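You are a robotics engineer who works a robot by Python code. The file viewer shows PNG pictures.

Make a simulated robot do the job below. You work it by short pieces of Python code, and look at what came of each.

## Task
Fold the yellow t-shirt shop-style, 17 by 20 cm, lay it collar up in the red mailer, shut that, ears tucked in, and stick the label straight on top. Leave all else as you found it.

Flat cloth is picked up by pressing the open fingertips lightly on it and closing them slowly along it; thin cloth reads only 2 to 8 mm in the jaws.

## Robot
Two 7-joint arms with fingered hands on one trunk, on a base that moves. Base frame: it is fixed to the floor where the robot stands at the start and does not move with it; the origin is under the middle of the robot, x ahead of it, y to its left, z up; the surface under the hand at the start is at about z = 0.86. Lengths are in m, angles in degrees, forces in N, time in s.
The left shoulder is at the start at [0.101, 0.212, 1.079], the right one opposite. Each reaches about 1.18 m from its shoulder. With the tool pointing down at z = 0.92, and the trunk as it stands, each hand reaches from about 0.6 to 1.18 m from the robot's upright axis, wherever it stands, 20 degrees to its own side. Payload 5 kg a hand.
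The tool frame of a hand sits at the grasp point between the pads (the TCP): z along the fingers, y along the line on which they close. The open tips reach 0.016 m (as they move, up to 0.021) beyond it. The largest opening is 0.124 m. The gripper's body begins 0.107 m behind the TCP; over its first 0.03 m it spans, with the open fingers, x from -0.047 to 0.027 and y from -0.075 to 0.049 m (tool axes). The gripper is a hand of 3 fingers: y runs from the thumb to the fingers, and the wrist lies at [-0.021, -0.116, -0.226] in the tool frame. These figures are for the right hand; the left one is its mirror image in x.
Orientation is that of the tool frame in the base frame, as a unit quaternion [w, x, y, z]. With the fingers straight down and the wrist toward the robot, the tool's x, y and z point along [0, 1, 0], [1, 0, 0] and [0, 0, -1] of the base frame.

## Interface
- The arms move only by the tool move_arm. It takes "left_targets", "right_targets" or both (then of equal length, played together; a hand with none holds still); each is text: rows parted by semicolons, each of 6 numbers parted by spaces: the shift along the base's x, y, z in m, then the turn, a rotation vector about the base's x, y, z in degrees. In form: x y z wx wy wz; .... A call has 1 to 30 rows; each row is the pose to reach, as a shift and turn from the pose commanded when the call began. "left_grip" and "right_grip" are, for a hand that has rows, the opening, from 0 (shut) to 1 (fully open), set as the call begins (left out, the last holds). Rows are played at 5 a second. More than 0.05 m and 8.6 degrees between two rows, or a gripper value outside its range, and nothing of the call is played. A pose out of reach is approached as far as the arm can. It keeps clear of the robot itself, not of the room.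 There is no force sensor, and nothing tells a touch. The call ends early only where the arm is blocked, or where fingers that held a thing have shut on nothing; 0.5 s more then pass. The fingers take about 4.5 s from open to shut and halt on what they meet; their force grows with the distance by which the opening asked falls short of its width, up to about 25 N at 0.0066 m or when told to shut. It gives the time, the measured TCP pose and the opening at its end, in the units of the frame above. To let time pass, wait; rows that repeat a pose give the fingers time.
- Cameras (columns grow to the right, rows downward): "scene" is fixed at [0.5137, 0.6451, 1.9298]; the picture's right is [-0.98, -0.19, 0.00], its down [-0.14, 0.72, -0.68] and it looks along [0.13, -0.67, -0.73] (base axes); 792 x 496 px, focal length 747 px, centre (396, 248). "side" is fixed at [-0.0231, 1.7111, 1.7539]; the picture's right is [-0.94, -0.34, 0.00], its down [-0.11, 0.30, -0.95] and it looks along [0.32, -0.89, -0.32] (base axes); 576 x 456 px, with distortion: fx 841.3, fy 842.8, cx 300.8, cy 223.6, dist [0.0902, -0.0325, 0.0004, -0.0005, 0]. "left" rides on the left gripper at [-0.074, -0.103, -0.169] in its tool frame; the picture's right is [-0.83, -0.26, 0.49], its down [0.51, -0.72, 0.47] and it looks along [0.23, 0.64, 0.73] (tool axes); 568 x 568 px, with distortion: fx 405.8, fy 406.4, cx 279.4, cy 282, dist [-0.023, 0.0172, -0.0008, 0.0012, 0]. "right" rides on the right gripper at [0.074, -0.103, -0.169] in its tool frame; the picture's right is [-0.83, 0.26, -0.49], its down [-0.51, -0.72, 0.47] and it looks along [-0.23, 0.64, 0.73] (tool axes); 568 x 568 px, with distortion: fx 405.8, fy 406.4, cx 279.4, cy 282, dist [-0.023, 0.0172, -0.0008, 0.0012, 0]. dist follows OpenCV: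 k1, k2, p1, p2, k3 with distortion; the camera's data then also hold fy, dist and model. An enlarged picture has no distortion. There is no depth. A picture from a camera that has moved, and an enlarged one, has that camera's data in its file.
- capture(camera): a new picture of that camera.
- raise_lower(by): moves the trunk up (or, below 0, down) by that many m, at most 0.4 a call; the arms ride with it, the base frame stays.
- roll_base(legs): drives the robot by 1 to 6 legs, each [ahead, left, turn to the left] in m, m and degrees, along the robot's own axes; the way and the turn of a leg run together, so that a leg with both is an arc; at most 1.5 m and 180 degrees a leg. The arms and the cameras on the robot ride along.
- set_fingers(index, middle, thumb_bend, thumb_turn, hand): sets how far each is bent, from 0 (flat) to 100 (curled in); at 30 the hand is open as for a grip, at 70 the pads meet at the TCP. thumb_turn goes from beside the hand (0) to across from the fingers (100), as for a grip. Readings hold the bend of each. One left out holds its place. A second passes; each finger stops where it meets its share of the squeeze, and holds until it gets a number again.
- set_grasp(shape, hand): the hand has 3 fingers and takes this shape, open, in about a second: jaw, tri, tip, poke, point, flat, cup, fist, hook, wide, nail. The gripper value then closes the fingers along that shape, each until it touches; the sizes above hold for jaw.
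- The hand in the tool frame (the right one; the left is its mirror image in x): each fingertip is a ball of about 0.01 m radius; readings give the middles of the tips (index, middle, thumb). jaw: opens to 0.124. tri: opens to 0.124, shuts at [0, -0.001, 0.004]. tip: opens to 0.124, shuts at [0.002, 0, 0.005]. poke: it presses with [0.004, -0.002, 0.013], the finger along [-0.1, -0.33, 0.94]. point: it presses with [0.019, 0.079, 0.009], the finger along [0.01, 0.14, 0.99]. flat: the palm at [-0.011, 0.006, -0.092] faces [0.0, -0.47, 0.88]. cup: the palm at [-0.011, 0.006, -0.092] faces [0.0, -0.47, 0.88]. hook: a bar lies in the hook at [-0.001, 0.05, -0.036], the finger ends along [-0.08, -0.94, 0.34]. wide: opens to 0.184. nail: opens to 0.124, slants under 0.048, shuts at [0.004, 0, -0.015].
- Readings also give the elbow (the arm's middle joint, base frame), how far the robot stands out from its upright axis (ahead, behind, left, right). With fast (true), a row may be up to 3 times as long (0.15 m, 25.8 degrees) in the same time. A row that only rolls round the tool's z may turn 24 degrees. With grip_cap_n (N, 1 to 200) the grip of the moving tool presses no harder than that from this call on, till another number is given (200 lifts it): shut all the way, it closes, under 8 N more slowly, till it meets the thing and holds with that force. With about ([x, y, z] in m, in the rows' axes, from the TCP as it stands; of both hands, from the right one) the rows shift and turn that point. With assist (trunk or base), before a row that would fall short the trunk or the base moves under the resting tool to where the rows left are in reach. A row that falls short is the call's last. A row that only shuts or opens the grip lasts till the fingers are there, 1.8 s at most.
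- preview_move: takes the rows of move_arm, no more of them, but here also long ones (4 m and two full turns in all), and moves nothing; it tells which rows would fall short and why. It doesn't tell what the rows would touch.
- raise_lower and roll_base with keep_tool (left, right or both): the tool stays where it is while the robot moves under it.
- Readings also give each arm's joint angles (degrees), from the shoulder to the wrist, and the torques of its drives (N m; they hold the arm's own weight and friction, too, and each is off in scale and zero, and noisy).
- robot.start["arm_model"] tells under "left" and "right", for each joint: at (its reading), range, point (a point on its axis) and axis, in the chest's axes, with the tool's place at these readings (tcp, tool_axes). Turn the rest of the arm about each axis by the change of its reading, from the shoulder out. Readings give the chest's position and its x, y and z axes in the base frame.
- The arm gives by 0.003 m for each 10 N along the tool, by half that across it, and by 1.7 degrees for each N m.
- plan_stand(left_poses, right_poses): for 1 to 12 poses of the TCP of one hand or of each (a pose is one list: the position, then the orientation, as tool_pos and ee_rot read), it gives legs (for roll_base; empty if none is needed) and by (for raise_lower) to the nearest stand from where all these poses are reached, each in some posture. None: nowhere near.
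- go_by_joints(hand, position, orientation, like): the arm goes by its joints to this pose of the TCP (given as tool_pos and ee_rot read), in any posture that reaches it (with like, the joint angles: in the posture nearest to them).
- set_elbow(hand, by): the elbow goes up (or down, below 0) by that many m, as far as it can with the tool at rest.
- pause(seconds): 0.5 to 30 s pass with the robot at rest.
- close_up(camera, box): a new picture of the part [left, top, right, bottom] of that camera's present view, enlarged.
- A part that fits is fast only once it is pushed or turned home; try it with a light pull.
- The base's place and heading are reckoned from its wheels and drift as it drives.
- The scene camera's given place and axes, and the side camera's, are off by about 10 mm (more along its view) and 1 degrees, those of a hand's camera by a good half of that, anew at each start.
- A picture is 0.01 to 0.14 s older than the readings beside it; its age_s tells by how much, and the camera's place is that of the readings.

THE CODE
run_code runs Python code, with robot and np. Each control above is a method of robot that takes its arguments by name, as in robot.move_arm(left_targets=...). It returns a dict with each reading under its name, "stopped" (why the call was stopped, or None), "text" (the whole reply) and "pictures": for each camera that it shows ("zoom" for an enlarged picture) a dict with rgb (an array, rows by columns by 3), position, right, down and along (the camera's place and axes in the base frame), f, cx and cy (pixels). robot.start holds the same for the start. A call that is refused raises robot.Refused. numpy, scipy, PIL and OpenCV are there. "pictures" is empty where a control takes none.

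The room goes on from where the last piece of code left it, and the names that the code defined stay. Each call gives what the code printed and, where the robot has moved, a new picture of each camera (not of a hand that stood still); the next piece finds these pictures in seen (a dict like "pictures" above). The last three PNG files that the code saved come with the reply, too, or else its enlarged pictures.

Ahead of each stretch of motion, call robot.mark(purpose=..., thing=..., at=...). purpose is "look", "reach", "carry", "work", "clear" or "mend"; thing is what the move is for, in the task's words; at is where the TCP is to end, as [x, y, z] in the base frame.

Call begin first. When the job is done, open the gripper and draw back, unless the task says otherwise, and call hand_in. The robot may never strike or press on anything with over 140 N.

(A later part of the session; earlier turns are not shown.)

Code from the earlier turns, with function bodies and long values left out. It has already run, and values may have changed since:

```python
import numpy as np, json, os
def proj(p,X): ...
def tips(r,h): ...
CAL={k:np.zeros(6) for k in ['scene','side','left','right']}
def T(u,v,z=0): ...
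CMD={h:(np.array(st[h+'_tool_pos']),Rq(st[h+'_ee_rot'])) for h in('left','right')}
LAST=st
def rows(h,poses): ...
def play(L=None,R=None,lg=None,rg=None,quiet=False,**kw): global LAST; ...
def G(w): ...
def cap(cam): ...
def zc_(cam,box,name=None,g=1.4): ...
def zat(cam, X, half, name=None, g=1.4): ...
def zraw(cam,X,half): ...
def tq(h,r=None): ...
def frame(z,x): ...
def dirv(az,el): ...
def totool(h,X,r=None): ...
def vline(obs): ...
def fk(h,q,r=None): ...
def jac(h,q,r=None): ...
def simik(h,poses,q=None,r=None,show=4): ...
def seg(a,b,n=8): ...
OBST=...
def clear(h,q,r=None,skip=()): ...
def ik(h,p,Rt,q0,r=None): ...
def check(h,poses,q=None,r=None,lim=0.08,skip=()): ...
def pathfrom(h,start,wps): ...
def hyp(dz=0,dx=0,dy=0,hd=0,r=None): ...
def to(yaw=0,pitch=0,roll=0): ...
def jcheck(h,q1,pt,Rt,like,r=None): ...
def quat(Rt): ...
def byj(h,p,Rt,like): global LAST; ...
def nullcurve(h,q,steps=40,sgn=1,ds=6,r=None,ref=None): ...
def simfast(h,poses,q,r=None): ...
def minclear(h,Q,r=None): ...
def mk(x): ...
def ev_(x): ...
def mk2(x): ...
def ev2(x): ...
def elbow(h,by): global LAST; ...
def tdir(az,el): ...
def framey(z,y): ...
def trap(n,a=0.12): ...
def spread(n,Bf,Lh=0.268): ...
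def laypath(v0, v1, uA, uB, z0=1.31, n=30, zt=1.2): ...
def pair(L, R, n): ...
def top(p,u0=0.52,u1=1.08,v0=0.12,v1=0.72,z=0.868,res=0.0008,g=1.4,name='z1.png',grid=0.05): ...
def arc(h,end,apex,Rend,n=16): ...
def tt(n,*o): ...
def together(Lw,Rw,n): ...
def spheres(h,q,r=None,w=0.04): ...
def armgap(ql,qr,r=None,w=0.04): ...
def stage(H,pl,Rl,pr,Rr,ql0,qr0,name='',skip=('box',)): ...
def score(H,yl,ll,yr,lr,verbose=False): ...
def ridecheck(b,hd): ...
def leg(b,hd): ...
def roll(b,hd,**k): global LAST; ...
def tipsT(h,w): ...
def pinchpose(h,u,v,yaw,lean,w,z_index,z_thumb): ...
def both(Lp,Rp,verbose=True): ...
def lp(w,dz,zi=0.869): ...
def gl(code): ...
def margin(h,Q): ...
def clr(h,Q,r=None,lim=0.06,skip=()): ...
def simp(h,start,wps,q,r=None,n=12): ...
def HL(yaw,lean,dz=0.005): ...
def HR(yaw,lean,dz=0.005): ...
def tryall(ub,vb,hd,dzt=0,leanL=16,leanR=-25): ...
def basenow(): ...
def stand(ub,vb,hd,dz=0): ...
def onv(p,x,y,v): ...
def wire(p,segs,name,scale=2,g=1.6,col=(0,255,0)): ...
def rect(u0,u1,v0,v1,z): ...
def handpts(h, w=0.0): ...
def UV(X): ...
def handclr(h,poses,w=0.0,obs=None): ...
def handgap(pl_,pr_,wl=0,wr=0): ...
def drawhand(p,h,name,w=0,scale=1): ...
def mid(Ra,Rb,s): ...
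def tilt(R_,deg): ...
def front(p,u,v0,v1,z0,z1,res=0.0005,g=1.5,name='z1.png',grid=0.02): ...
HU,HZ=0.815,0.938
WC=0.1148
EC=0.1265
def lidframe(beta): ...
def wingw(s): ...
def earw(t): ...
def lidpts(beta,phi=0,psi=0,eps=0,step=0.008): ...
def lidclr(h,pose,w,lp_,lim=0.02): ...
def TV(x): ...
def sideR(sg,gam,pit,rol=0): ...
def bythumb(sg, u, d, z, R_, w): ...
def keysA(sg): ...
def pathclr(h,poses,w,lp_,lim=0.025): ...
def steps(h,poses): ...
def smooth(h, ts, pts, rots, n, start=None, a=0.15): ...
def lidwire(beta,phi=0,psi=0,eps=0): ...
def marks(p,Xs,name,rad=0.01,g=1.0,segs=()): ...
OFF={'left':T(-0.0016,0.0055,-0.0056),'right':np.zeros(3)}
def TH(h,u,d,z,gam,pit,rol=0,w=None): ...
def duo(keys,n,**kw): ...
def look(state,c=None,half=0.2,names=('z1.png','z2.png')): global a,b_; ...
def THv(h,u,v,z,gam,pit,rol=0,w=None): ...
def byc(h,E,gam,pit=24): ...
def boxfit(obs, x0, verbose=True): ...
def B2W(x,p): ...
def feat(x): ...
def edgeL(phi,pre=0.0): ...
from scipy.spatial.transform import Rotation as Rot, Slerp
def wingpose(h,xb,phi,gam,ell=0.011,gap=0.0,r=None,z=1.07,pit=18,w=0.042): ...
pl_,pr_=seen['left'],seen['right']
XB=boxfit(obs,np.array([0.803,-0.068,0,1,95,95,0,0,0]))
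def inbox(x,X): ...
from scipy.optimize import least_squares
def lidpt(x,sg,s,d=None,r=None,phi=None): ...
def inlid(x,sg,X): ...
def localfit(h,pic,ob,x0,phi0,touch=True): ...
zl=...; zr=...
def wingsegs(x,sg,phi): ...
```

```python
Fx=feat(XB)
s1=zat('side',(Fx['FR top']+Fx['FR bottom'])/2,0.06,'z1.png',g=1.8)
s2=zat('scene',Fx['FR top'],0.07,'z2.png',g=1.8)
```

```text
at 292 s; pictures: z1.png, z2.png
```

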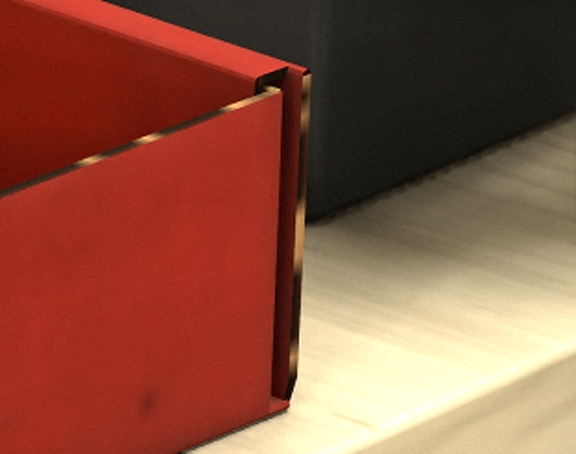

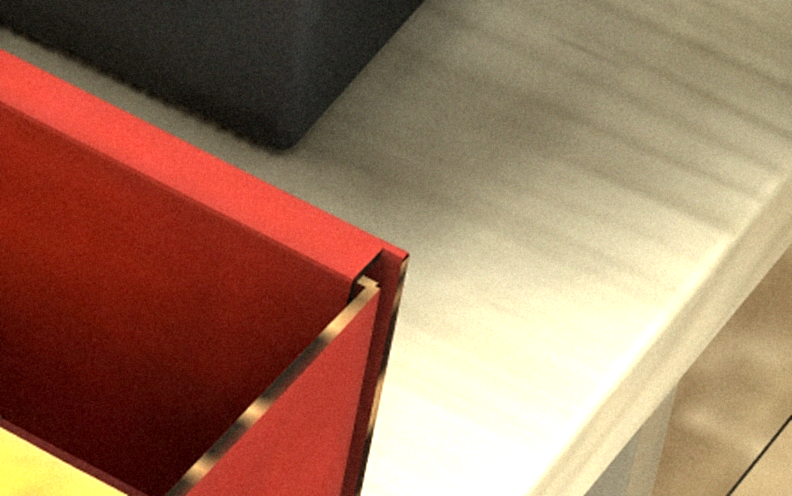

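```python
TIP0=np.array([0,-0.0315,0.0037])
TVm=np.c_[T(1,0,0)-T(0,0,0),T(0,1,0)-T(0,0,0),[0,0,1]]
SG={'left':1,'right':-1}
def boxaxes(x,sg):
    c,s=np.cos(np.radians(x[2])),np.sin(np.radians(x[2]))
    U=TVm@np.array([c,s,0]); O=sg*(TVm@np.array([-s,c,0])); return U,O,np.array([0,0,1.])
def oriYZ(x,sg,y,z):
    """y,z given as (U, inward, up) of the box"""
    U,O,Z=boxaxes(x,sg); M=np.c_[U,-O,Z]; y=M@np.array(y,float); y/=np.linalg.norm(y); z=M@np.array(z,float); z-=y*(z@y); z/=np.linalg.norm(z)
    return Rot.from_matrix(np.c_[np.cross(y,z),y,z])
def oriGP(x,sg,gam,pit,rol=0):
    g,p,q=np.radians([gam,pit,rol])
    y=np.array([np.cos(g),-np.sin(g),0]); z=np.array([np.sin(g)*np.cos(p),np.cos(g)*np.cos(p),-np.sin(p)])
    Mq=np.array([[np.cos(q),0,-np.sin(q)],[0,1,0],[np.sin(q),0,np.cos(q)]])
    return oriYZ(x,sg,Mq@y,Mq@z)
def wingframe(x,sg,phi):
    U,O,Z=boxaxes(x,sg); b=np.radians(x[3]); f=np.radians(phi)
    S=-np.sin(b)*U+np.cos(b)*Z; N=np.cos(b)*U+np.sin(b)*Z
    e=np.cos(f)*O-np.sin(f)*N; n=np.sin(f)*O+np.cos(f)*N
    return B2W(x,(0,sg*WC,HZ)),np.c_[S,e,n]
def truetip(h,pose,t=TIP0): return pose[0]+pose[1].apply(t)-OFF[h]
def bytip(h,X,R_,t=TIP0): return (X-R_.apply(t)+OFF[h],R_)
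def rollpath(h,start,states,rho=0.0115):
    """states: list of (xb,phi,R,dg,ds); first one is the present state. Thumb tip rolls on the wing."""
    sg=SG[h]; C,M=wingframe(states[0][0],sg,states[0][1]); c0=M.T@(truetip(h,start)-C); c=c0.copy(); Rp=M.T@states[0][2].as_matrix(); out=[]; cs=[]
    for xb,phi,R_,dg,ds in states[1:]:
        C,M=wingframe(xb,sg,phi); Rn=M.T@R_.as_matrix()
        w=Rot.from_matrix(Rn@Rp.T).as_rotvec(); Rp=Rn
        c=c+np.cross(w,[0,0,rho])
        cc=c+np.array([ds,0,dg]); out.append(bytip(h,C+M@cc,R_)); cs.append(cc)
    return out,c0,cs
def ease(n,a=0.25):
    t=np.linspace(0,1,401); v=np.minimum(1,np.minimum(t,1-t)/a+0.05); c=np.r_[0,np.cumsum(v[1:])]; c/=c[-1]
    return np.interp(np.arange(n+1)/n,t,c)
xa=np.array([0.7935,-0.0735,-1.6,0.4])
def B1(h,phi0,phi1,n=13):
    sg=SG[h]; R1=oriGP([0,0,0],sg,-20,18); sl=Slerp([0,1],Rot.concatenate([CMD[h][1],R1])); st=[]
    for t in ease(n):
        xb=xa+np.array([0.004,0.002,1.6,0])*t
        st.append((xb,phi0+(phi1-phi0)*min(1,t*1.6),sl(t),-0.0015*t,0))
    return rollpath(h,CMD[h],st)
Lp,c0l,csl=B1('left',85,105); Rp,c0r,csr=B1('right',110,106)
print(np.round(c0l,4),np.round(csl[-1],4)); print(np.round(c0r,4),np.round(csr[-1],4))
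xb1=xa+np.array([0.004,0.002,1.6,0])
for h,P in [('left',Lp),('right',Rp)]:
    sg=SG[h]
    for k in [0,4,7,9,11,12]:
        ft=np.array(LAST[h+'_fingertips'])
        print(h,k,[np.round(inlid(xb1,sg,truetip(h,P[k],t)),3) for t in ft])
print(steps('left',Lp),steps('right',Rp))
both(Lp,Rp)
```

```text
[0.1324 0.0441 0.0089] [0.1323 0.0267 0.0074]
[0.1323 0.0327 0.0162] [0.1323 0.0208 0.0147]
left 0 [array([0.14 , 0.004, 0.166]), array([ 0.118, -0.002,  0.171]), array([ 0.132, -0.044,  0.127])]
left 4 [array([0.14 , 0.021, 0.138]), array([0.118, 0.017, 0.145]), array([ 0.132, -0.039,  0.119])]
left 7 [array([0.14 , 0.029, 0.113]), array([0.118, 0.028, 0.121]), array([ 0.132, -0.033,  0.115])]
left 9 [array([0.14 , 0.031, 0.1  ]), array([0.118, 0.031, 0.107]), array([ 0.132, -0.03 ,  0.115])]
left 11 [array([0.14 , 0.03 , 0.091]), array([0.118, 0.031, 0.099]), array([ 0.132, -0.028,  0.116])]
left 12 [array([0.14 , 0.029, 0.09 ]), array([0.118, 0.031, 0.098]), array([ 0.132, -0.028,  0.116])]
right 0 [array([0.139, 0.005, 0.16 ]), array([ 0.117, -0.   ,  0.166]), array([ 0.132, -0.043,  0.12 ])]
right 4 [array([0.139, 0.023, 0.142]), array([0.117, 0.02 , 0.149]), array([ 0.132, -0.037,  0.122])]
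right 7 [array([0.139, 0.032, 0.122]), array([0.117, 0.031, 0.129]), array([ 0.132, -0.031,  0.123])]
right 9 [array([0.139, 0.034, 0.108]), array([0.116, 0.035, 0.115]), array([ 0.132, -0.027,  0.123])]
right 11 [array([0.139, 0.034, 0.099]), array([0.116, 0.036, 0.106]), array([ 0.132, -0.024,  0.123])]
right 12 [array([0.139, 0.034, 0.098]), array([0.116, 0.036, 0.105]), array([ 0.132, -0.024,  0.123])]
(np.float64(0.006), np.float64(6.5)) (np.float64(0.005), np.float64(6.5))
left q [109.  37. -52.  69. 125. -58.  23.] err 0.000 margin 29 (J4) {'lid': (-0.014, 'finger'), 'lid2': (-0.012, 'finger')}
right q [111.  39. -53.  66. 128. -61.  20.] err 0.000 margin 29 (J4) {'lid': (-0.014, 'finger'), 'lid2': (-0.01, 'tip')}
gap (0.174, 'tip', 'tip') clear -0.014 every row is in reach
at 292 s; pictures: scene, side
```

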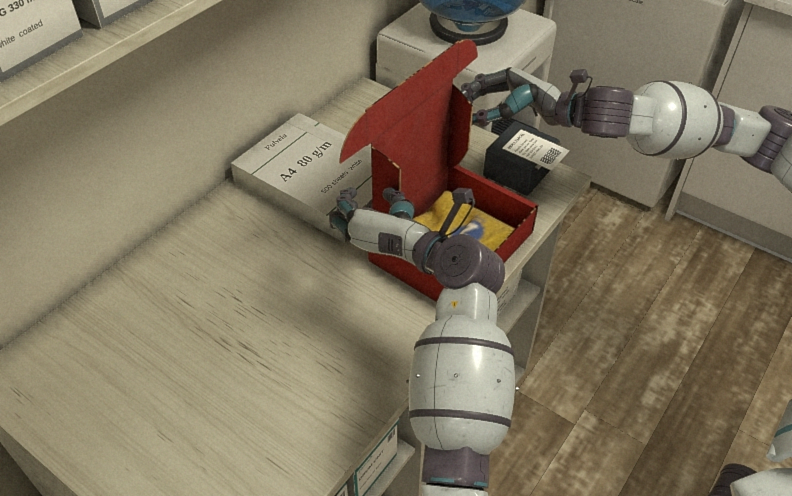

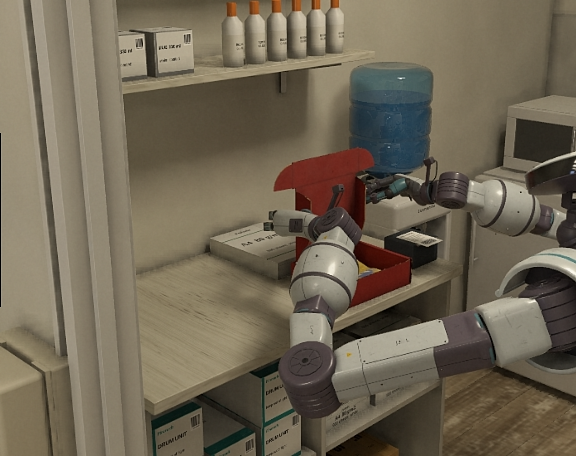

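```python
def B2(h,start,xb0,phi0,phi1,b1,R1,n=14,bias=0.002):
    sg=SG[h]; sl=Slerp([0,1],Rot.concatenate([start[1],R1])); st=[]
    for t in ease(n):
        xb=np.array(xb0,float); xb[3]=xb0[3]+(b1-xb0[3])*t
        st.append((xb,phi0+(phi1-phi0)*t,sl(np.clip((t-0.35)/0.65,0,1)**1.3),0,-bias*min(1,t*5)))
    return rollpath(h,start,st)
def showq(h,poses,q0):
    Q=simfast(h,np.array(q0,float),poses) if False else None
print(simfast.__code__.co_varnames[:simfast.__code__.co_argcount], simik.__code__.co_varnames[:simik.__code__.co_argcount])
for h,P,ph in [('left',Lp,105),('right',Rp,106)]:
    sg=SG[h]
    R1=oriYZ(xb1,sg,(0.84,0.45,0.28),(-0.33,0.85,-0.38))
    P2,c0,cs=B2(h,P[-1],xb1,ph,100,60,R1)
    xe=xb1.copy(); xe[3]=60
    ft=np.array(LAST[h+'_fingertips'])
    print(h,np.round(c0,4),np.round(cs[-1],4),[np.round(inlid(xe,sg,truetip(h,P2[-1],t)),3) for t in ft])
    check(h,P+P2,skip=('lid','lid2','box'))
    globals()['P2'+h[0]]=P2
```

```text
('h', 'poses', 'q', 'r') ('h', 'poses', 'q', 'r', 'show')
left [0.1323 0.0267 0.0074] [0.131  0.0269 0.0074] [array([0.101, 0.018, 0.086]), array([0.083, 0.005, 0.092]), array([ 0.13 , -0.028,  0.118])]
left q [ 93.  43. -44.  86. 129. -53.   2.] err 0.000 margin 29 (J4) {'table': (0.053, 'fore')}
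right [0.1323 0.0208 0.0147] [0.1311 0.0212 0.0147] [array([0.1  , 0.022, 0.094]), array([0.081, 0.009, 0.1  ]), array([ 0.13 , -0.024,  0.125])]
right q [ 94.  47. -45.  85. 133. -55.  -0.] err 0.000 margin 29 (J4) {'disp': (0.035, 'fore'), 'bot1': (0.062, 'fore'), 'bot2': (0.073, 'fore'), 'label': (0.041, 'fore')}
at 292 s; pictures: none, as the robot has not moved
```

```python
FT={h:np.array(LAST[h+'_fingertips']) for h in SG}
def boxpt(x,sg,a_,d,z): return B2W(x,(-a_,sg*d,z))
def abox(x,sg,X):
    p=inbox(x,X); return np.array([-p[0],sg*p[1],p[2]])
def ftips(h,w):
    s=-SG[h]; y=w/2+0.0105
    return np.array([[0.008*s,y,0.005],[-0.0155*s,y,0.005],[0,-y,0.0037]])
Qs={}
for h,P,ph in [('left',Lp,105),('right',Rp,106)]:
    sg=SG[h]
    R1=oriYZ(xb1,sg,(0.79,0.45,0.40) if h=='left' else (0.82,0.45,0.34),(-0.3,0.85,-0.40))
    P2,c0,cs=B2(h,P[-1],xb1,ph,100,60,R1)
    xe=xb1.copy(); xe[3]=60
    print(h,[np.round(inlid(xe,sg,truetip(h,P2[-1],t)),3) for t in FT[h]])
    Q=simfast(h,P+P2,np.array(LAST[h+'_joint angles'],float)); Q=np.array(Q); Qs[h]=(P2,Q)
    print(np.round(Q[[0,3,6,8,10,12,16,20,26]]).astype(int))
```

```text
left [array([0.108, 0.022, 0.087]), array([0.088, 0.011, 0.092]), array([ 0.13 , -0.028,  0.118])]
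[[100  48 -51 114  23 -62 132]
 [103  50 -54 108  40 -44 117]
 [111  51 -63  95  84 -30  76]
 [109  46 -58  85 111 -39  44]
 [109  39 -53  74 122 -53  28]
 [109  37 -52  69 125 -58  23]
 [107  40 -52  76 124 -56  25]
 [100  44 -49  84 126 -52  18]
 [ 91  42 -41  87 130 -53  -6]]
right [array([0.103, 0.024, 0.094]), array([0.084, 0.013, 0.1  ]), array([ 0.13 , -0.023,  0.125])]
[[102  52 -53 114  25 -60 133]
 [105  55 -56 107  44 -41 116]
 [112  54 -65  94  93 -29  68]
 [110  49 -58  83 117 -41  39]
 [110  42 -54  71 126 -55  25]
 [111  39 -53  66 128 -61  20]
 [108  43 -53  74 128 -58  22]
 [102  47 -50  82 129 -55  16]
 [ 93  46 -43  85 133 -55  -4]]
at 292 s; pictures: none, as the robot has not moved
```

```python
xe=xb1.copy(); xe[3]=90
def zfrom(y,th):
    y=np.array(y,float); y/=np.linalg.norm(y); z0=np.array([0,y[2],-y[1]]); z0/=np.linalg.norm(z0); z1=np.cross(z0,y); z1*=np.sign(z1[0])
    return np.cos(np.radians(th))*z0+np.sin(np.radians(th))*z1
for y in [(0,.66,.75),(0.2,.65,.73),(-0.2,.65,.73)]:
  for th in [0,20,40,55,70]:
    s='y %s th %d'%(y,th)
    for h in SG:
        sg=SG[h]; P2,Q=Qs[h]
        Rm=oriYZ(xe,sg,(0.35,.8,.45),(0.1,.46,-.86)); pm=bytip(h,boxpt(xe,sg,0.09,0.095,0.952),Rm,FT[h][1])
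        R_=oriYZ(xe,sg,y,zfrom(y,th))
        p0=bytip(h,boxpt(xe,sg,0.232,0.17,0.96),R_); p1=bytip(h,boxpt(xe,sg,0.232,0.14,0.90),R_)
        Q2,err=simp(h,P2[-1],[pm,p0,p1],Q[-1],n=8)[:2]
        Q2=np.array(Q2)
        s+=' | %s q %s err %.3f mg %s minq6 %d %s'%(h[0],np.round(Q2[-1]).astype(int),err,margin(h,Q2),np.abs(Q2[:,5]).min(),{k:v[0] for k,v in clr(h,Q2[-1],lim=0.04,skip=('lid','lid2','box')).items()})
    print(s)
```

```text
y (0, 0.66, 0.75) th 0 | l q [ 76  47 -30 103 133 -62 -63] err 0.000 mg (28, 'J5') minq6 54 {} | r q [ 76  51 -30 102 137 -64 -65] err 0.000 mg (24, 'J5') minq6 56 {'disp': 0.018, 'label': 0.013}
y (0, 0.66, 0.75) th 20 | l q [ 67  52 -26 115 124 -43 -67] err 0.000 mg (29, 'J4') minq6 42 {} | r q [ 66  56 -24 114 130 -44 -71] err 0.000 mg (30, 'J4') minq6 43 {}
y (0, 0.66, 0.75) th 40 | l q [ 59  57 -26 126 110 -20 -67] err 0.000 mg (18, 'J4') minq6 19 {} | r q [ 56  60 -21 125 119 -21 -75] err 0.000 mg (19, 'J4') minq6 21 {}
y (0, 0.66, 0.75) th 55 | l q [ 54  57 -27 131  52  -8 -23] err 0.000 mg (11, 'J4') minq6 7 {} | r q [ 64  70 -41 131 100   7 -64] err 0.000 mg (12, 'J4') minq6 1 {}
y (0, 0.66, 0.75) th 70 | l q [ 43  43 -19 135  14 -12  -8] err 0.000 mg (7, 'J4') minq6 11 {} | r q [ 41  47 -15 134  18  -9  -8] err 0.000 mg (8, 'J4') minq6 8 {}
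y (0.2, 0.65, 0.73) th 0 | l q [ 75  50 -32 105 130 -54 -52] err 0.000 mg (31, 'J5') minq6 54 {} | r q [ 75  53 -31 104 135 -56 -55] err 0.000 mg (27, 'J5') minq6 55 {'disp': 0.03, 'label': 0.021}
y (0.2, 0.65, 0.73) th 20 | l q [ 70  57 -32 118 116 -34 -50] err 0.000 mg (26, 'J4') minq6 33 {} | r q [ 69  61 -30 117 124 -35 -56] err 0.000 mg (27, 'J4') minq6 34 {}
y (0.2, 0.65, 0.73) th 40 | l q [ 69  63 -37 129  68 -15 -15] err 0.000 mg (15, 'J4') minq6 15 {} | r q [ 72  70 -41 128  82 -10 -26] err 0.000 mg (16, 'J4') minq6 9 {}
y (0.2, 0.65, 0.73) th 55 | l q [ 57  55 -27 135  25 -23   8] err 0.000 mg (8, 'J4') minq6 22 {} | r q [ 55  60 -24 135  27 -19  11] err 0.000 mg (9, 'J4') minq6 17 {}
y (0.2, 0.65, 0.73) th 70 | l q [ 50  46 -26 138  -3 -30  14] err 0.000 mg (3, 'J4') minq6 28 {} | r q [ 48  50 -22 138  -2 -27  18] err 0.000 mg (4, 'J4') minq6 24 {}
y (-0.2, 0.65, 0.73) th 0 | l q [ 78  45 -30 100 134 -70 -72] err 0.000 mg (27, 'J5') minq6 54 {} | r q [ 78  48 -30  99 138 -72 -74] err 0.000 mg (23, 'J5') minq6 56 {'disp': 0.011, 'label': 0.011}
y (-0.2, 0.65, 0.73) th 20 | l q [ 66  49 -23 112 129 -52 -80] err 0.000 mg (32, 'J4') minq6 51 {} | r q [ 66  53 -22 111 134 -53 -83] err 0.000 mg (27, 'J5') minq6 52 {}
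y (-0.2, 0.65, 0.73) th 40 | l q [ 54  49 -17 122 122 -34 -89] err 0.000 mg (22, 'J4') minq6 33 {} | r q [ 52  52 -13 121 128 -35 -94] err 0.000 mg (23, 'J4') minq6 35 {}
y (-0.2, 0.65, 0.73) th 55 | l q [ 45  44 -13 127 115 -23 -97] err 0.000 mg (16, 'J4') minq6 20 {} | r q [  43   46   -8  126  121  -25 -101] err 0.000 mg (17, 'J4') minq6 22 {}
y (-0.2, 0.65, 0.73) th 70 | l q [ 48  54 -29 130  53  10 -46] err 0.000 mg (12, 'J4') minq6 0 {'table': 0.038} | r q [  36   33   -3  129  111  -22 -109] err 0.000 mg (13, 'J4') minq6 7 {}
at 292 s; pictures: none, as the robot has not moved
```

```python
Lp,c0l,csl=B1('left',85,105,16); Rp,c0r,csr=B1('right',110,106,16)
robot.mark(purpose='work',thing='mailer lid wings',at=[float(v) for v in Lp[-1][0]])
play(Lp,Rp)
a=zc_('scene',[320,30,600,320],'z1.png')
b_=zc_('side',[270,140,440,320],'z2.png')
```

```text
left t=296.0 [ 0.7421 -0.295   1.0668] err mm [-0.3  0.7  1.1] deg [-0.   0.1 -0.1] w 0.0419 elbow uv [0.37 0.42 0.97] q [108.1, 35.9, -49.1, 68.8, 122.2, -59.9, 23.8]
right t=296.0 [ 0.6505 -0.5064  1.0726] err mm [-1.1 -0.6  1.4] deg [ 0.1 -0.2 -0. ] w 0.0403 elbow uv [ 0.36 -0.54  0.98] q [109.0, 38.4, -49.3, 66.4, 125.2, -62.3, 21.1]
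at 296 s; pictures: scene, right, left, side, z1.png, z2.png
```

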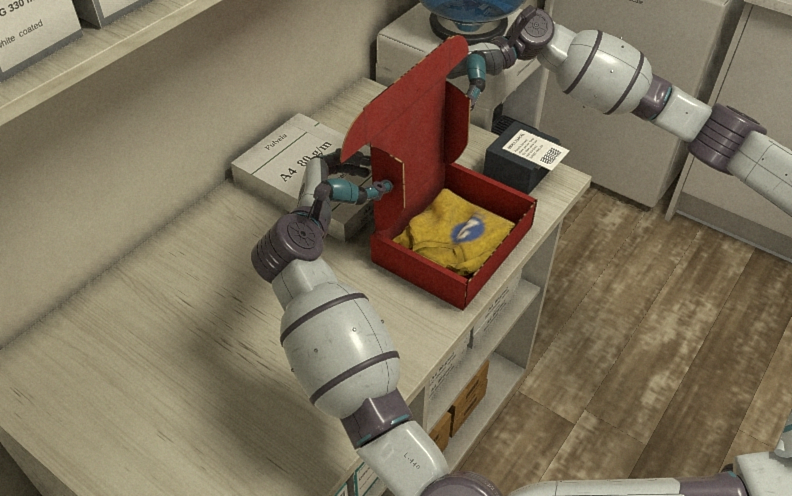

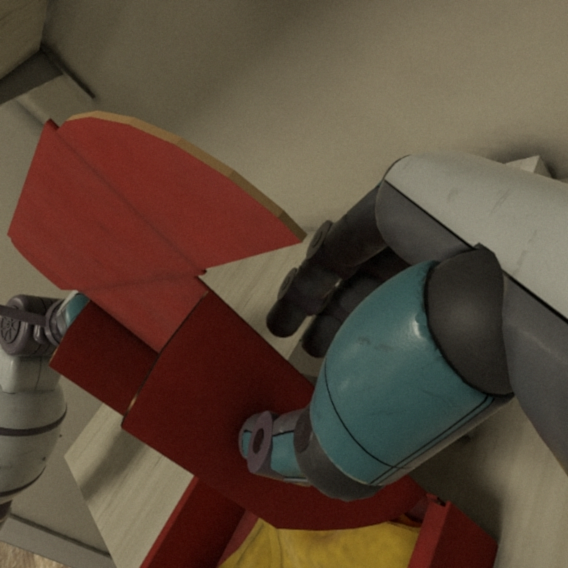

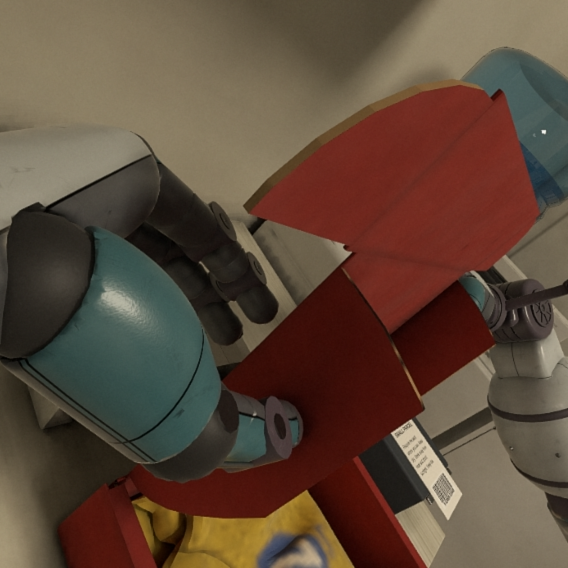

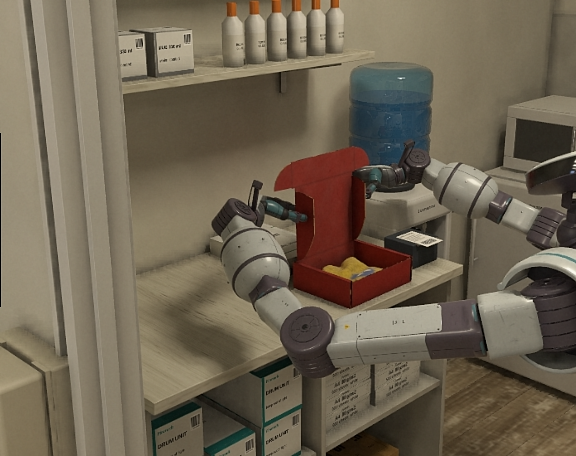

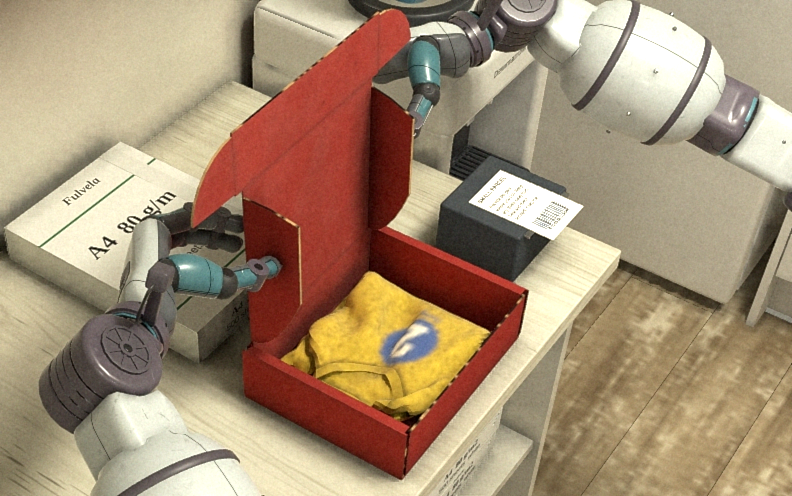

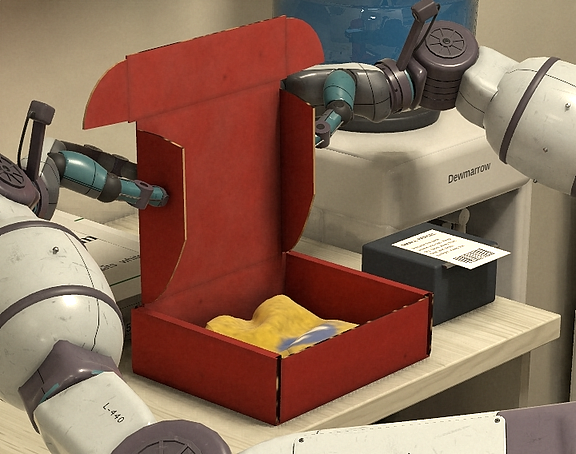

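```python
pl_,pr_=seen['left'],seen['right']
obs=[('wing top R',a,413,117),('wing top R',b_,313,107),('wing top L',a,298,225),('wing top L',b_,182,148),('wing knee L',a,301,303),('wing knee L',b_,184,244),('wing knee R',a,409,196),('wing knee R',b_,314,197),
('FR top',a,527,292),('FR top',b_,433,294),('FR bottom',b_,430,357),('BL bottom',a,245,396),('BL bottom',b_,132,373),('FL top',a,406,431),('FL bottom',a,403,479),('FL top',b_,277,357),('FL bottom',b_,276,426),('BL top',b_,132,310),('BL top',a,245,349),
('ear tip L',a,192,227),('ear tip L',b_,84,128),('flap top L',a,230,133),('flap top L',b_,126,55),('flap top R',a,379,12),('flap top R',b_,285,16),
('ear tip L',pl_,247,212),('ear tip R',pr_,303,239),('wing top L',pl_,423,409),('wing top R',pr_,122,427),('wing knee R',pr_,277,528),('wing knee L',pl_,268,517)]
XB=boxfit(obs,np.array([0.8,-0.07,0,1,100,100,0,0,0]))
for h in SG: print(h,[np.round(inlid(XB,SG[h],X),4) for X in tips(LAST,h)-OFF[h]])
zl=localfit('left',pl_,{'top':(423,409),'knee':(268,517),'ear':(247,212),'flap':(499,90),'root':(342,266)},XB,100,False)
zr=localfit('right',pr_,{'top':(122,427),'knee':(277,528),'ear':(303,239),'flap':(50,119),'root':(208,290)},XB,105,False)
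```

```text
hinge u,v 0.7989 -0.0797 yaw 0.9 | beta -1.8 wings L 89 R 104 | flap -2.2 ears L -2 R 3 res [ 3.2  1.2  4.4  0.9  4.7  1.9  1.3  1.1  2.8  2.   2.   1.2  1.2  3.1  2.6  0.8  0.8  2.   1.1  1.1  1.6  0.9  1.4  0.7  1.7 11.5  0.1  7.6  5.8  7.6  8.6]
left [array([0.1417, 0.0234, 0.0985]), array([0.1203, 0.0263, 0.1058]), array([ 0.1319, -0.0331,  0.1247])]
right [array([0.1412, 0.0248, 0.0914]), array([0.1191, 0.0279, 0.0983]), array([ 0.1317, -0.0326,  0.1155])]
left [ 0.8023 -0.0618  2.1018 -2.3644 91.1489] tip s,n,d [ 0.1258 -0.037   0.1131] r 0.0370 gap -0.0010 res [ 1.7 -0.2 -0.8  0.3  0.5 -1.3  2.1 -2.1  1.5 -1.3  1.2 -0.6]
right [  0.7925  -0.0806   1.0327  -2.3334 102.1002] tip s,n,d [ 0.1317 -0.0278  0.1147] r 0.0272 gap 0.0057 res [-0.2 -0.2  0.5 -0.1  0.6  0.5  0.5  1.  -0.6 -0.6  0.2 -0.5]
at 296 s; pictures: none, as the robot has not moved
```

```python
xb2=np.array([0.799,-0.0797,0.9,-1.8])
RS={h:CMD[h][1] for h in SG}
RE={h:oriYZ([0,0,0.5],SG[h],(0.75,0.47,0.46),(-0.25,0.85,-0.45)) for h in SG}
def lidori(h,b): return Slerp([0,1],Rot.concatenate([RS[h],RE[h]]))(np.clip((b-14)/50,0,1)**1.15)
def B2(h,start,xb0,phi0,phi1,b1,n=14,bias=0.002,dx=(0,0,0)):
    st=[]
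    for k,t in enumerate(ease(n)):
        xb=np.array(xb0,float); xb[3]=xb0[3]+(b1-xb0[3])*t; xb[:3]+=np.array(dx)*t
        st.append((xb,phi0+(phi1-phi0)*min(1,k/5),lidori(h,xb[3]),0,-bias*min(1,k/3)))
    P,c0,cs=rollpath(h,start,st)
    return P,c0,cs,[s[0] for s in st[1:]]
out={}
for h,p0,p1 in [('left',90,102),('right',103.5,104)]:
    P,c0,cs,xs=B2(h,CMD[h],xb2,p0,p1,64,18,dx=(0.003,0.002,-0.5))
    print(h,np.round(c0,4),np.round(cs[-1],4))
    for k in [3,6,9,12,14,17]: print('  b %.0f'%xs[k][3],[np.round(inlid(xs[k],SG[h],truetip(h,P[k],t)),3) for t in FT[h]])
    check(h,P,skip=('lid','lid2','box')); out[h]=P
print(handclr('right',out['right'],0.042,obs={k:OBST[k] for k in ['disp','label']}) if False else '')
```

```text
left [0.1312 0.0324 0.0089] [0.1293 0.0289 0.0089]
  b 8 [array([0.129, 0.026, 0.093]), array([0.108, 0.025, 0.1  ]), array([ 0.129, -0.031,  0.119])]
  b 22 [array([0.119, 0.025, 0.091]), array([0.098, 0.02 , 0.098]), array([ 0.129, -0.031,  0.118])]
  b 36 [array([0.114, 0.023, 0.089]), array([0.094, 0.016, 0.096]), array([ 0.129, -0.031,  0.118])]
  b 50 [array([0.11 , 0.021, 0.087]), array([0.09 , 0.013, 0.094]), array([ 0.129, -0.03 ,  0.118])]
  b 59 [array([0.109, 0.02 , 0.086]), array([0.088, 0.011, 0.092]), array([ 0.129, -0.03 ,  0.118])]
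  b 64 [array([0.107, 0.019, 0.085]), array([0.088, 0.009, 0.091]), array([ 0.129, -0.03 ,  0.118])]
left q [ 89.  41. -38.  88. 125. -53.  -9.] err 0.000 margin 38 (J5) {'table': (0.039, 'fore')}
right [0.1311 0.0316 0.0073] [0.1296 0.0301 0.0073]
  b 8 [array([0.129, 0.026, 0.09 ]), array([0.106, 0.026, 0.097]), array([ 0.129, -0.032,  0.114])]
  b 22 [array([0.119, 0.025, 0.089]), array([0.097, 0.02 , 0.096]), array([ 0.129, -0.032,  0.114])]
  b 36 [array([0.113, 0.023, 0.086]), array([0.092, 0.016, 0.093]), array([ 0.129, -0.032,  0.114])]
  b 50 [array([0.11 , 0.02 , 0.084]), array([0.088, 0.012, 0.09 ]), array([ 0.129, -0.031,  0.114])]
  b 59 [array([0.108, 0.019, 0.083]), array([0.087, 0.01 , 0.088]), array([ 0.129, -0.031,  0.114])]
  b 64 [array([0.107, 0.018, 0.082]), array([0.086, 0.008, 0.087]), array([ 0.129, -0.031,  0.114])]
right q [ 89.  44. -37.  85. 130. -57. -12.] err 0.000 margin 34 (J5) {'table': (0.067, 'fore'), 'disp': (0.021, 'fore'), 'bot1': (0.063, 'fore'), 'bot2': (0.074, 'fore'), 'label': (0.028, 'fore')}
at 296 s; pictures: none, as the robot has not moved
```

```python
RE={h:oriYZ([0,0,0.5],SG[h],(0.74,0.48,0.47),(-0.15,0.80,-0.58)) for h in SG}
out={}
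for h,p0,p1 in [('left',90,102),('right',103.5,104)]:
    P,c0,cs,xs=B2(h,CMD[h],xb2,p0,p1,50,16,dx=(0.003,0.002,-0.5)); out[h]=P
    print(h,np.round(cs[-1],4),[np.round(inlid(xs[-1],SG[h],truetip(h,P[-1],t)),3) for t in FT[h]],steps(h,P))
    check(h,P,skip=('lid','lid2','box'))
robot.mark(purpose='work',thing='mailer lid',at=[float(v) for v in out['left'][-1][0]])
play(out['left'],out['right'])
a=zc_('scene',[320,70,600,320],'z1.png')
b_=zc_('side',[270,160,440,320],'z2.png')
```

```text
left [0.1305 0.0287 0.0089] [array([0.112, 0.021, 0.087]), array([0.092, 0.015, 0.095]), array([ 0.13 , -0.03 ,  0.118])] (np.float64(0.009), np.float64(3.1))
left q [ 96.  44. -44.  90. 119. -50.   5.] err 0.000 margin 42 (J5) {}
right [0.1308 0.03   0.0073] [array([0.111, 0.021, 0.084]), array([0.09 , 0.014, 0.092]), array([ 0.13 , -0.031,  0.115])] (np.float64(0.01), np.float64(3.2))
right q [ 96.  47. -43.  87. 123. -53.   1.] err 0.000 margin 38 (J5) {'disp': (0.065, 'fore'), 'bot1': (0.063, 'fore'), 'bot2': (0.074, 'fore'), 'label': (0.068, 'fore')}
left t=299.8 [ 0.6564 -0.2639  1.0069] err mm [-0.6  0.8  1. ] deg [-0.  -0.2  0. ] w 0.0429 elbow uv [0.3  0.47 0.92] q [95.7, 43.7, -43.9, 89.7, 118.4, -50.2, 5.3]
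right t=299.8 [ 0.5676 -0.4638  1.0124] err mm [-1.1 -1.4  1.4] deg [-0.2 -0.3 -0.3] w 0.0426 elbow uv [ 0.29 -0.6   0.92] q [95.8, 46.9, -43.0, 87.6, 123.1, -53.1, 1.3]
at 300 s; pictures: scene, right, left, side, z1.png, z2.png
```

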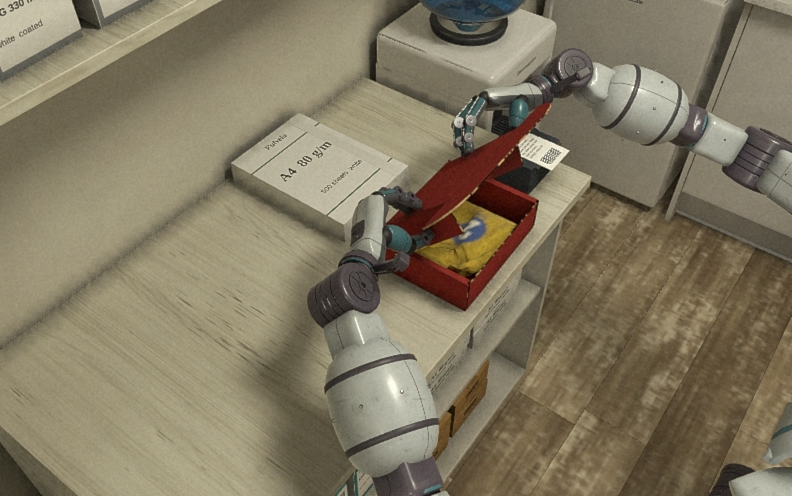

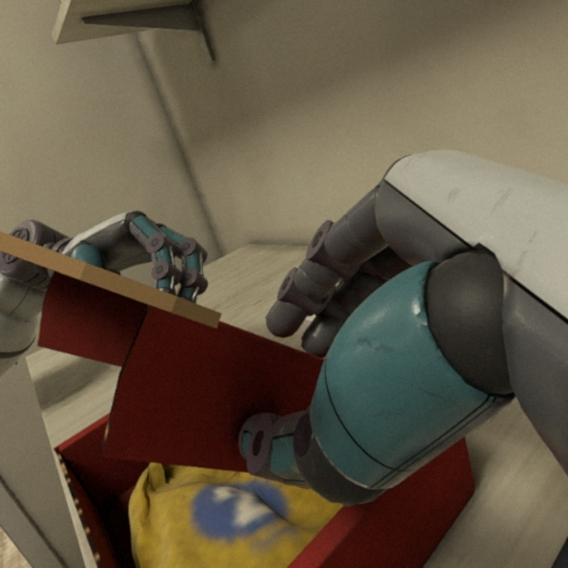

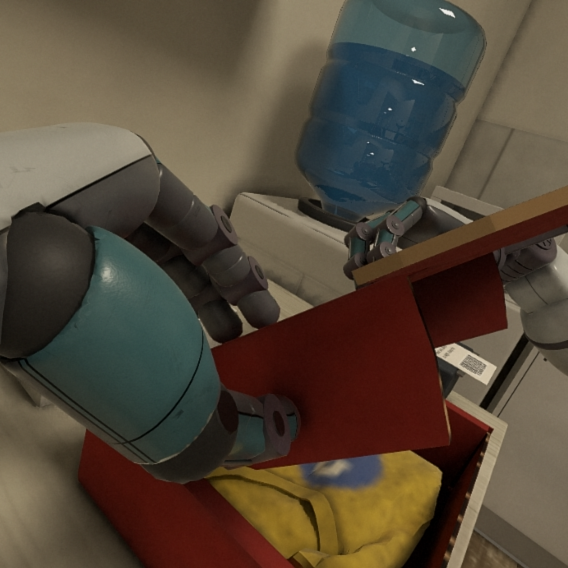

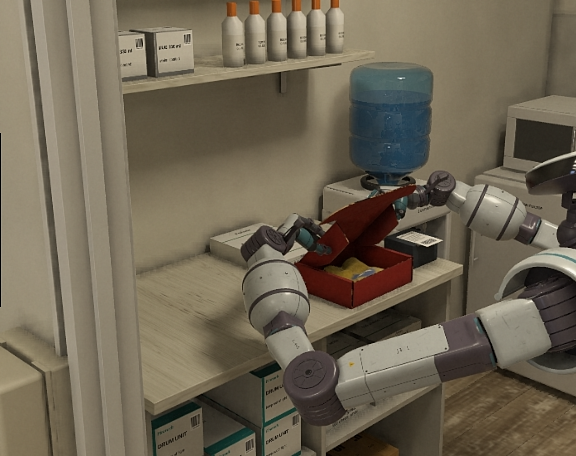

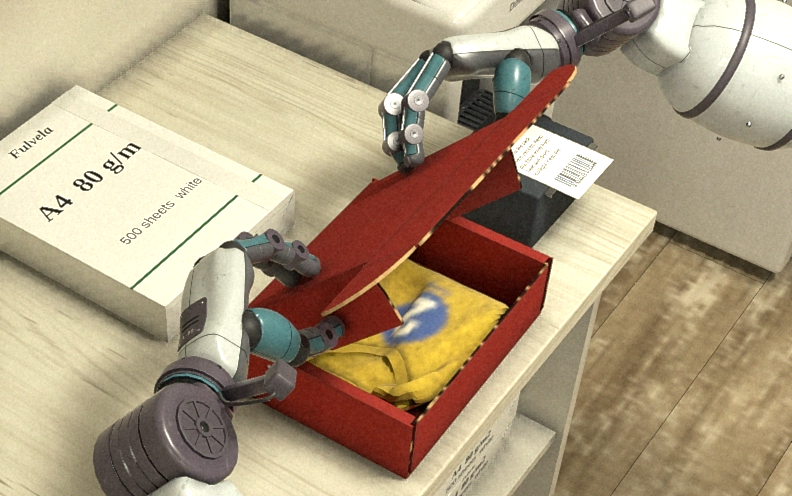

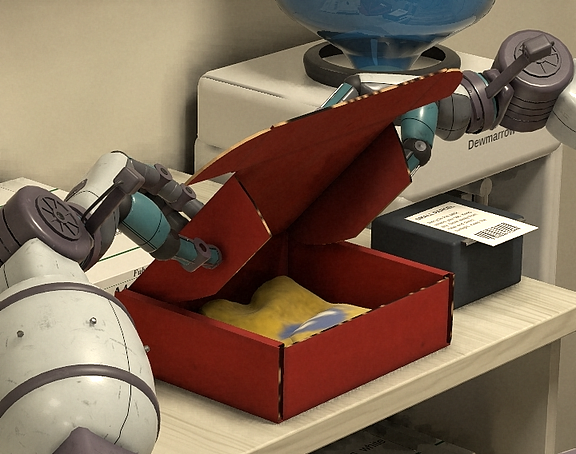

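```python
pl_,pr_=seen['left'],seen['right']
obs=[('wing top R',a,521,187),('wing top R',b_,411,181),('wing top L',a,402,322),('wing top L',b_,271,236),('wing knee L',b_,213,294),('wing knee R',b_,356,236),
('FR top',a,552,259),('FR top',b_,453,275),('FR bottom',b_,450,344),('FL top',a,412,420),('FL bottom',a,409,476),('FL top',b_,280,345),('FL bottom',b_,279,423),('BL top',b_,117,292),
('ear tip L',a,323,314),('ear tip L',b_,186,183),('flap top L',a,418,246),('flap top L',b_,272,126),
('ear tip L',pl_,356,278),('ear tip R',pr_,219,320),('wing top L',pl_,450,445),('wing top R',pr_,105,458)]
XB=boxfit(obs,np.array([0.8,-0.078,0,50,100,100,0,0,0]))
for h in SG: print(h,[np.round(inlid(XB,SG[h],X),4) for X in tips(LAST,h)-OFF[h]])
print(LAST['left_fingertips'],LAST['right_fingertips'])
```

```text
hinge u,v 0.7956 -0.0805 yaw 1.1 | beta 43.2 wings L 94 R 102 | flap -0.3 ears L -1 R 3 res [1.5 2.2 0.9 0.7 0.4 1.7 1.9 2.7 1.9 4.3 3.5 1.2 0.9 0.8 1.3 1.4 0.6 0.6 5.1 2.7 5.9 7. ]
left [array([0.1116, 0.0112, 0.0925]), array([0.0874, 0.0105, 0.0985]), array([ 0.1223, -0.039 ,  0.1215])]
right [array([0.1102, 0.012 , 0.0817]), array([0.0887, 0.008 , 0.0903]), array([ 0.1243, -0.0421,  0.1131])]
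[[-0.0092, 0.0274, 0.0041], [0.0153, 0.0318, 0.0047], [-0.0007, -0.0309, 0.0039]] [[0.0077, 0.0313, 0.0053], [-0.0157, 0.0313, 0.0051], [0.0, -0.0323, 0.0029]]
at 300 s; pictures: none, as the robot has not moved
```

```python
xb3=XB[:4].copy()
def lidM(x,sg):
    U,O,Z=boxaxes(x,sg); b=np.radians(x[3]); return B2W(x,(0,0,HZ)),np.c_[-np.sin(b)*U+np.cos(b)*Z,np.cos(b)*U+np.sin(b)*Z,O]   # s,n,d
def walldist(h,x,pose,w):
    X,r=handpts(h,w); Wp=pose[0]-OFF[h]+pose[1].apply(X); P=np.array([abox(x,SG[h],p) for p in Wp])
    lo=np.array([0,0.1195,0.86]); hi=np.array([0.205,0.1315,0.937])
    d=np.linalg.norm(np.maximum(0,np.maximum(lo-P,P-hi)),axis=1)-r; k=d.argmin(); return round(float(d[k]),4),int(k)
def B3(h,n=18):
    sg=SG[h]; ft=ftips(h,0.042); start=CMD[h]
    Rk=[start[1],oriYZ(xb3,sg,(0.70,0.48,0.53),(-0.13,0.80,-0.58)),oriYZ(xb3,sg,(0.42,0.80,0.43),(0.05,0.46,-0.88)),oriYZ(xb3,sg,(0.30,0.86,0.41),(0.12,0.40,-0.9))]
    sl=Slerp([xb3[3],62,78,90.6],Rot.concatenate(Rk))
    C,M=lidM(xb3,sg); f0=np.array([M.T@(truetip(h,start,t)-C) for t in ft]); c=f0[1].copy(); nmin=f0[:2,1].min(); Rp=M.T@start[1].as_matrix()
    th0=f0[2].copy(); out=[]; xs=[]
    bs=np.interp(ease(n)[1:],[0,0.33,0.78,1],[xb3[3],62,78,90.5])
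    for b in bs:
        x=xb3.copy(); x[3]=b; C,M=lidM(x,sg); R_=sl(b); Rn=M.T@R_.as_matrix()
        w=Rot.from_matrix(Rn@Rp.T).as_rotvec()*np.linalg.det(M); Rp=Rn
        c=c+np.cross(w,[0,0.0115,0])*np.linalg.det(M)
        rel=np.array([Rn@(t-ft[1]) for t in ft]); cc=c.copy(); cc[1]=nmin-rel[:2,1].min()+np.interp(b,[xb3[3],62,90],[0,0.001,0.0015])
        if b<=62: cc[2]=th0[2]-0.002*(b-xb3[3])/19-rel[2,2]; c[2]=cc[2]
        out.append(bytip(h,C+M@cc,R_,ft[1])); xs.append(x)
    return out,xs
out={}
for h in SG:
    P,xs=B3(h); out[h]=P; ft=ftips(h,0.042)
    print(h,[np.round(inlid(xb3,SG[h],truetip(h,CMD[h],t)),3) for t in ft])
    for k in [2,4,6,8,10,12,14,17]: print('  b %.0f'%xs[k][3],[np.round(inlid(xs[k],SG[h],truetip(h,P[k],t)),3) for t in ft],walldist(h,xb3,P[k],0.042))
    print(steps(h,P)); check(h,P,skip=('lid','lid2','box'))
```

```text
left [array([0.108, 0.014, 0.09 ]), array([0.086, 0.01 , 0.098]), array([ 0.121, -0.039,  0.122])]
  b 48 [array([0.107, 0.014, 0.089]), array([0.086, 0.01 , 0.097]), array([ 0.121, -0.038,  0.121])] (0.0433, 24)
  b 55 [array([0.107, 0.015, 0.087]), array([0.085, 0.011, 0.095]), array([ 0.122, -0.037,  0.12 ])] (0.0297, 24)
  b 63 [array([0.107, 0.016, 0.086]), array([0.085, 0.011, 0.094]), array([ 0.123, -0.034,  0.121])] (0.0155, 24)
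  b 68 [array([0.107, 0.014, 0.083]), array([0.085, 0.011, 0.092]), array([ 0.122, -0.031,  0.125])] (0.0078, 24)
  b 73 [array([0.107, 0.012, 0.081]), array([0.086, 0.011, 0.09 ]), array([ 0.122, -0.026,  0.13 ])] (0.0011, 24)
  b 78 [array([0.108, 0.011, 0.079]), array([0.086, 0.012, 0.089]), array([ 0.121, -0.019,  0.134])] (-0.0037, 24)
  b 86 [array([0.107, 0.011, 0.08 ]), array([0.085, 0.011, 0.088]), array([ 0.12 , -0.015,  0.136])] (-0.0052, 24)
  b 90 [array([0.107, 0.012, 0.08 ]), array([0.085, 0.011, 0.088]), array([ 0.119, -0.013,  0.137])] (-0.0038, 24)
(np.float64(0.007), np.float64(5.5))
left q [ 99.  44. -48.  97. 102. -59. -31.] err 0.000 margin 45 (J5) {'table': (0.068, 'fore')}
right [array([0.109, 0.012, 0.08 ]), array([0.088, 0.007, 0.088]), array([ 0.123, -0.042,  0.11 ])]
  b 48 [array([0.109, 0.012, 0.079]), array([0.087, 0.008, 0.087]), array([ 0.123, -0.041,  0.11 ])] (0.0432, 25)
  b 55 [array([0.109, 0.013, 0.076]), array([0.087, 0.008, 0.085]), array([ 0.124, -0.039,  0.109])] (0.0291, 25)
  b 63 [array([0.108, 0.013, 0.075]), array([0.087, 0.008, 0.083]), array([ 0.124, -0.037,  0.11 ])] (0.0146, 25)
  b 68 [array([0.109, 0.011, 0.072]), array([0.087, 0.009, 0.081]), array([ 0.124, -0.033,  0.114])] (0.0069, 24)
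  b 73 [array([0.109, 0.01 , 0.07 ]), array([0.087, 0.009, 0.079]), array([ 0.123, -0.028,  0.119])] (-0.0008, 24)
  b 78 [array([0.109, 0.009, 0.068]), array([0.088, 0.01 , 0.078]), array([ 0.122, -0.022,  0.123])] (-0.0062, 24)
  b 86 [array([0.109, 0.009, 0.069]), array([0.087, 0.009, 0.077]), array([ 0.121, -0.018,  0.125])] (-0.0104, 25)
  b 90 [array([0.109, 0.01 , 0.069]), array([0.086, 0.009, 0.077]), array([ 0.121, -0.015,  0.126])] (-0.01, 24)
(np.float64(0.007), np.float64(5.5))
right q [ 98.  47. -45.  94. 107. -63. -37.] err 0.000 margin 40 (J5) {'disp': (0.039, 'thumb'), 'label': (0.048, 'fore')}
at 300 s; pictures: none, as the robot has not moved
```

```python
def B3(h,n=18):
    sg=SG[h]; ft=ftips(h,0.042); start=CMD[h]
    Rk=[start[1],oriYZ(xb3,sg,(0.70,0.48,0.53),(-0.13,0.80,-0.58)),oriYZ(xb3,sg,(0.42,0.82,0.39),(0.05,0.46,-0.88)),oriYZ(xb3,sg,(0.30,0.87,0.39),(0.12,0.40,-0.9))]
    sl=Slerp([xb3[3],61,75,90.6],Rot.concatenate(Rk))
    C,M=lidM(xb3,sg); f0=np.array([M.T@(truetip(h,start,t)-C) for t in ft]); c=f0[1].copy(); nmin=f0[:2,1].min(); Rp=M.T@start[1].as_matrix()
    th0=f0[2].copy(); out=[]; xs=[]
    bs=np.interp(ease(n)[1:],[0,0.3,0.72,1],[xb3[3],61,75,90.5]); dth0=th0[2]
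    for b in bs:
        x=xb3.copy(); x[3]=b; C,M=lidM(x,sg); R_=sl(b); Rn=M.T@R_.as_matrix()
        w=Rot.from_matrix(Rn@Rp.T).as_rotvec(); Rp=Rn
        c=c+np.cross(w,[0,0.0115,0])
        rel=np.array([Rn@(t-ft[1]) for t in ft]); cc=c.copy(); cc[1]=nmin-rel[:2,1].min()+np.interp(b,[xb3[3],62,90],[0,0.001,0.0015 if h=='left' else 0.003])
        dth=np.interp(b,[xb3[3],61,75,90.5],[dth0,dth0-0.0015,0.146,0.151]); cc[2]=dth-rel[2,2]
        out.append(bytip(h,C+M@cc,R_,ft[1])); xs.append(x)
    return out,xs
out={}
for h in SG:
    P,xs=B3(h); out[h]=P; ft=ftips(h,0.042)
    for k in [2,4,6,8,10,12,14,17]: print('  b %.0f'%xs[k][3],[np.round(inlid(xs[k],SG[h],truetip(h,P[k],t)),3) for t in ft],walldist(h,xb3,P[k],0.042))
    print(steps(h,P)); check(h,P,skip=('lid','lid2','box'))
```

```text
b 48 [array([0.107, 0.014, 0.089]), array([0.086, 0.01 , 0.097]), array([ 0.121, -0.038,  0.121])] (0.0428, 24)
  b 56 [array([0.107, 0.015, 0.087]), array([0.085, 0.011, 0.095]), array([ 0.122, -0.037,  0.121])] (0.0283, 24)
  b 63 [array([0.107, 0.015, 0.086]), array([0.085, 0.011, 0.095]), array([ 0.122, -0.034,  0.124])] (0.0156, 24)
  b 68 [array([0.107, 0.013, 0.087]), array([0.086, 0.011, 0.096]), array([ 0.121, -0.029,  0.133])] (0.0094, 24)
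  b 73 [array([0.108, 0.011, 0.089]), array([0.086, 0.012, 0.099]), array([ 0.121, -0.023,  0.141])] (0.0084, 24)
  b 79 [array([0.108, 0.011, 0.091]), array([0.086, 0.013, 0.1  ]), array([ 0.12 , -0.016,  0.147])] (0.0079, 24)
  b 86 [array([0.107, 0.011, 0.092]), array([0.085, 0.012, 0.1  ]), array([ 0.119, -0.014,  0.15 ])] (0.0084, 24)
  b 90 [array([0.107, 0.012, 0.093]), array([0.085, 0.011, 0.101]), array([ 0.119, -0.011,  0.151])] (0.0097, 12)
(np.float64(0.008), np.float64(6.2))
left q [ 99.  45. -48.  96. 102. -60. -31.] err 0.000 margin 45 (J5) {'table': (0.067, 'fore')}
  b 48 [array([0.109, 0.012, 0.079]), array([0.087, 0.008, 0.087]), array([ 0.123, -0.041,  0.11 ])] (0.0426, 25)
  b 56 [array([0.109, 0.013, 0.076]), array([0.087, 0.008, 0.084]), array([ 0.124, -0.039,  0.109])] (0.0276, 25)
  b 63 [array([0.109, 0.012, 0.077]), array([0.087, 0.008, 0.085]), array([ 0.124, -0.037,  0.114])] (0.0148, 24)
  b 68 [array([0.109, 0.01 , 0.081]), array([0.087, 0.009, 0.091]), array([ 0.123, -0.032,  0.127])] (0.008, 24)
  b 73 [array([0.109, 0.009, 0.087]), array([0.088, 0.01 , 0.097]), array([ 0.122, -0.024,  0.139])] (0.0062, 24)
  b 79 [array([0.109, 0.01 , 0.091]), array([0.088, 0.011, 0.1  ]), array([ 0.122, -0.018,  0.147])] (0.0074, 24)
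  b 86 [array([0.109, 0.01 , 0.092]), array([0.087, 0.01 , 0.1  ]), array([ 0.121, -0.015,  0.15 ])] (0.0084, 24)
  b 90 [array([0.109, 0.011, 0.093]), array([0.086, 0.01 , 0.101]), array([ 0.12 , -0.012,  0.151])] (0.0091, 12)
(np.float64(0.008), np.float64(6.2))
right q [ 98.  48. -45.  93. 108. -65. -39.] err 0.000 margin 39 (J5) {'disp': (0.023, 'thumb'), 'label': (0.038, 'thumb')}
at 300 s; pictures: none, as the robot has not moved
```

```python
robot.mark(purpose='work',thing='mailer lid',at=[float(v) for v in out['left'][-1][0]])
play(out['left'],out['right'])
a=zc_('scene',[330,120,590,320],'z1.png')
b_=zc_('side',[280,200,440,325],'z2.png')
print(LAST['left_fingertips'],LAST['right_fingertips'])
```

```text
left t=304.0 [ 0.6396 -0.2413  0.938 ] err mm [-0.1  0.3  2.4] deg [-0.2 -0.4 -0.1] w 0.0422 elbow uv [0.3  0.48 0.94] q [99.3, 45.2, -47.8, 96.6, 102.5, -60.4, -31.5]
right t=304.0 [ 0.5361 -0.4757  0.9407] err mm [-1.1 -0.1  0.5] deg [ 0.2  0.1 -0.3] w 0.0409 elbow uv [ 0.29 -0.6   0.94] q [98.1, 48.1, -44.7, 93.3, 108.1, -64.8, -38.1]
[[-0.0085, 0.0314, 0.0053], [0.0155, 0.0312, 0.0054], [-0.0001, -0.0331, 0.0039]] [[0.0081, 0.0306, 0.0044], [-0.0157, 0.0313, 0.0051], [-0.0005, -0.0318, 0.004]]
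at 304 s; pictures: scene, right, left, side, z1.png, z2.png
```

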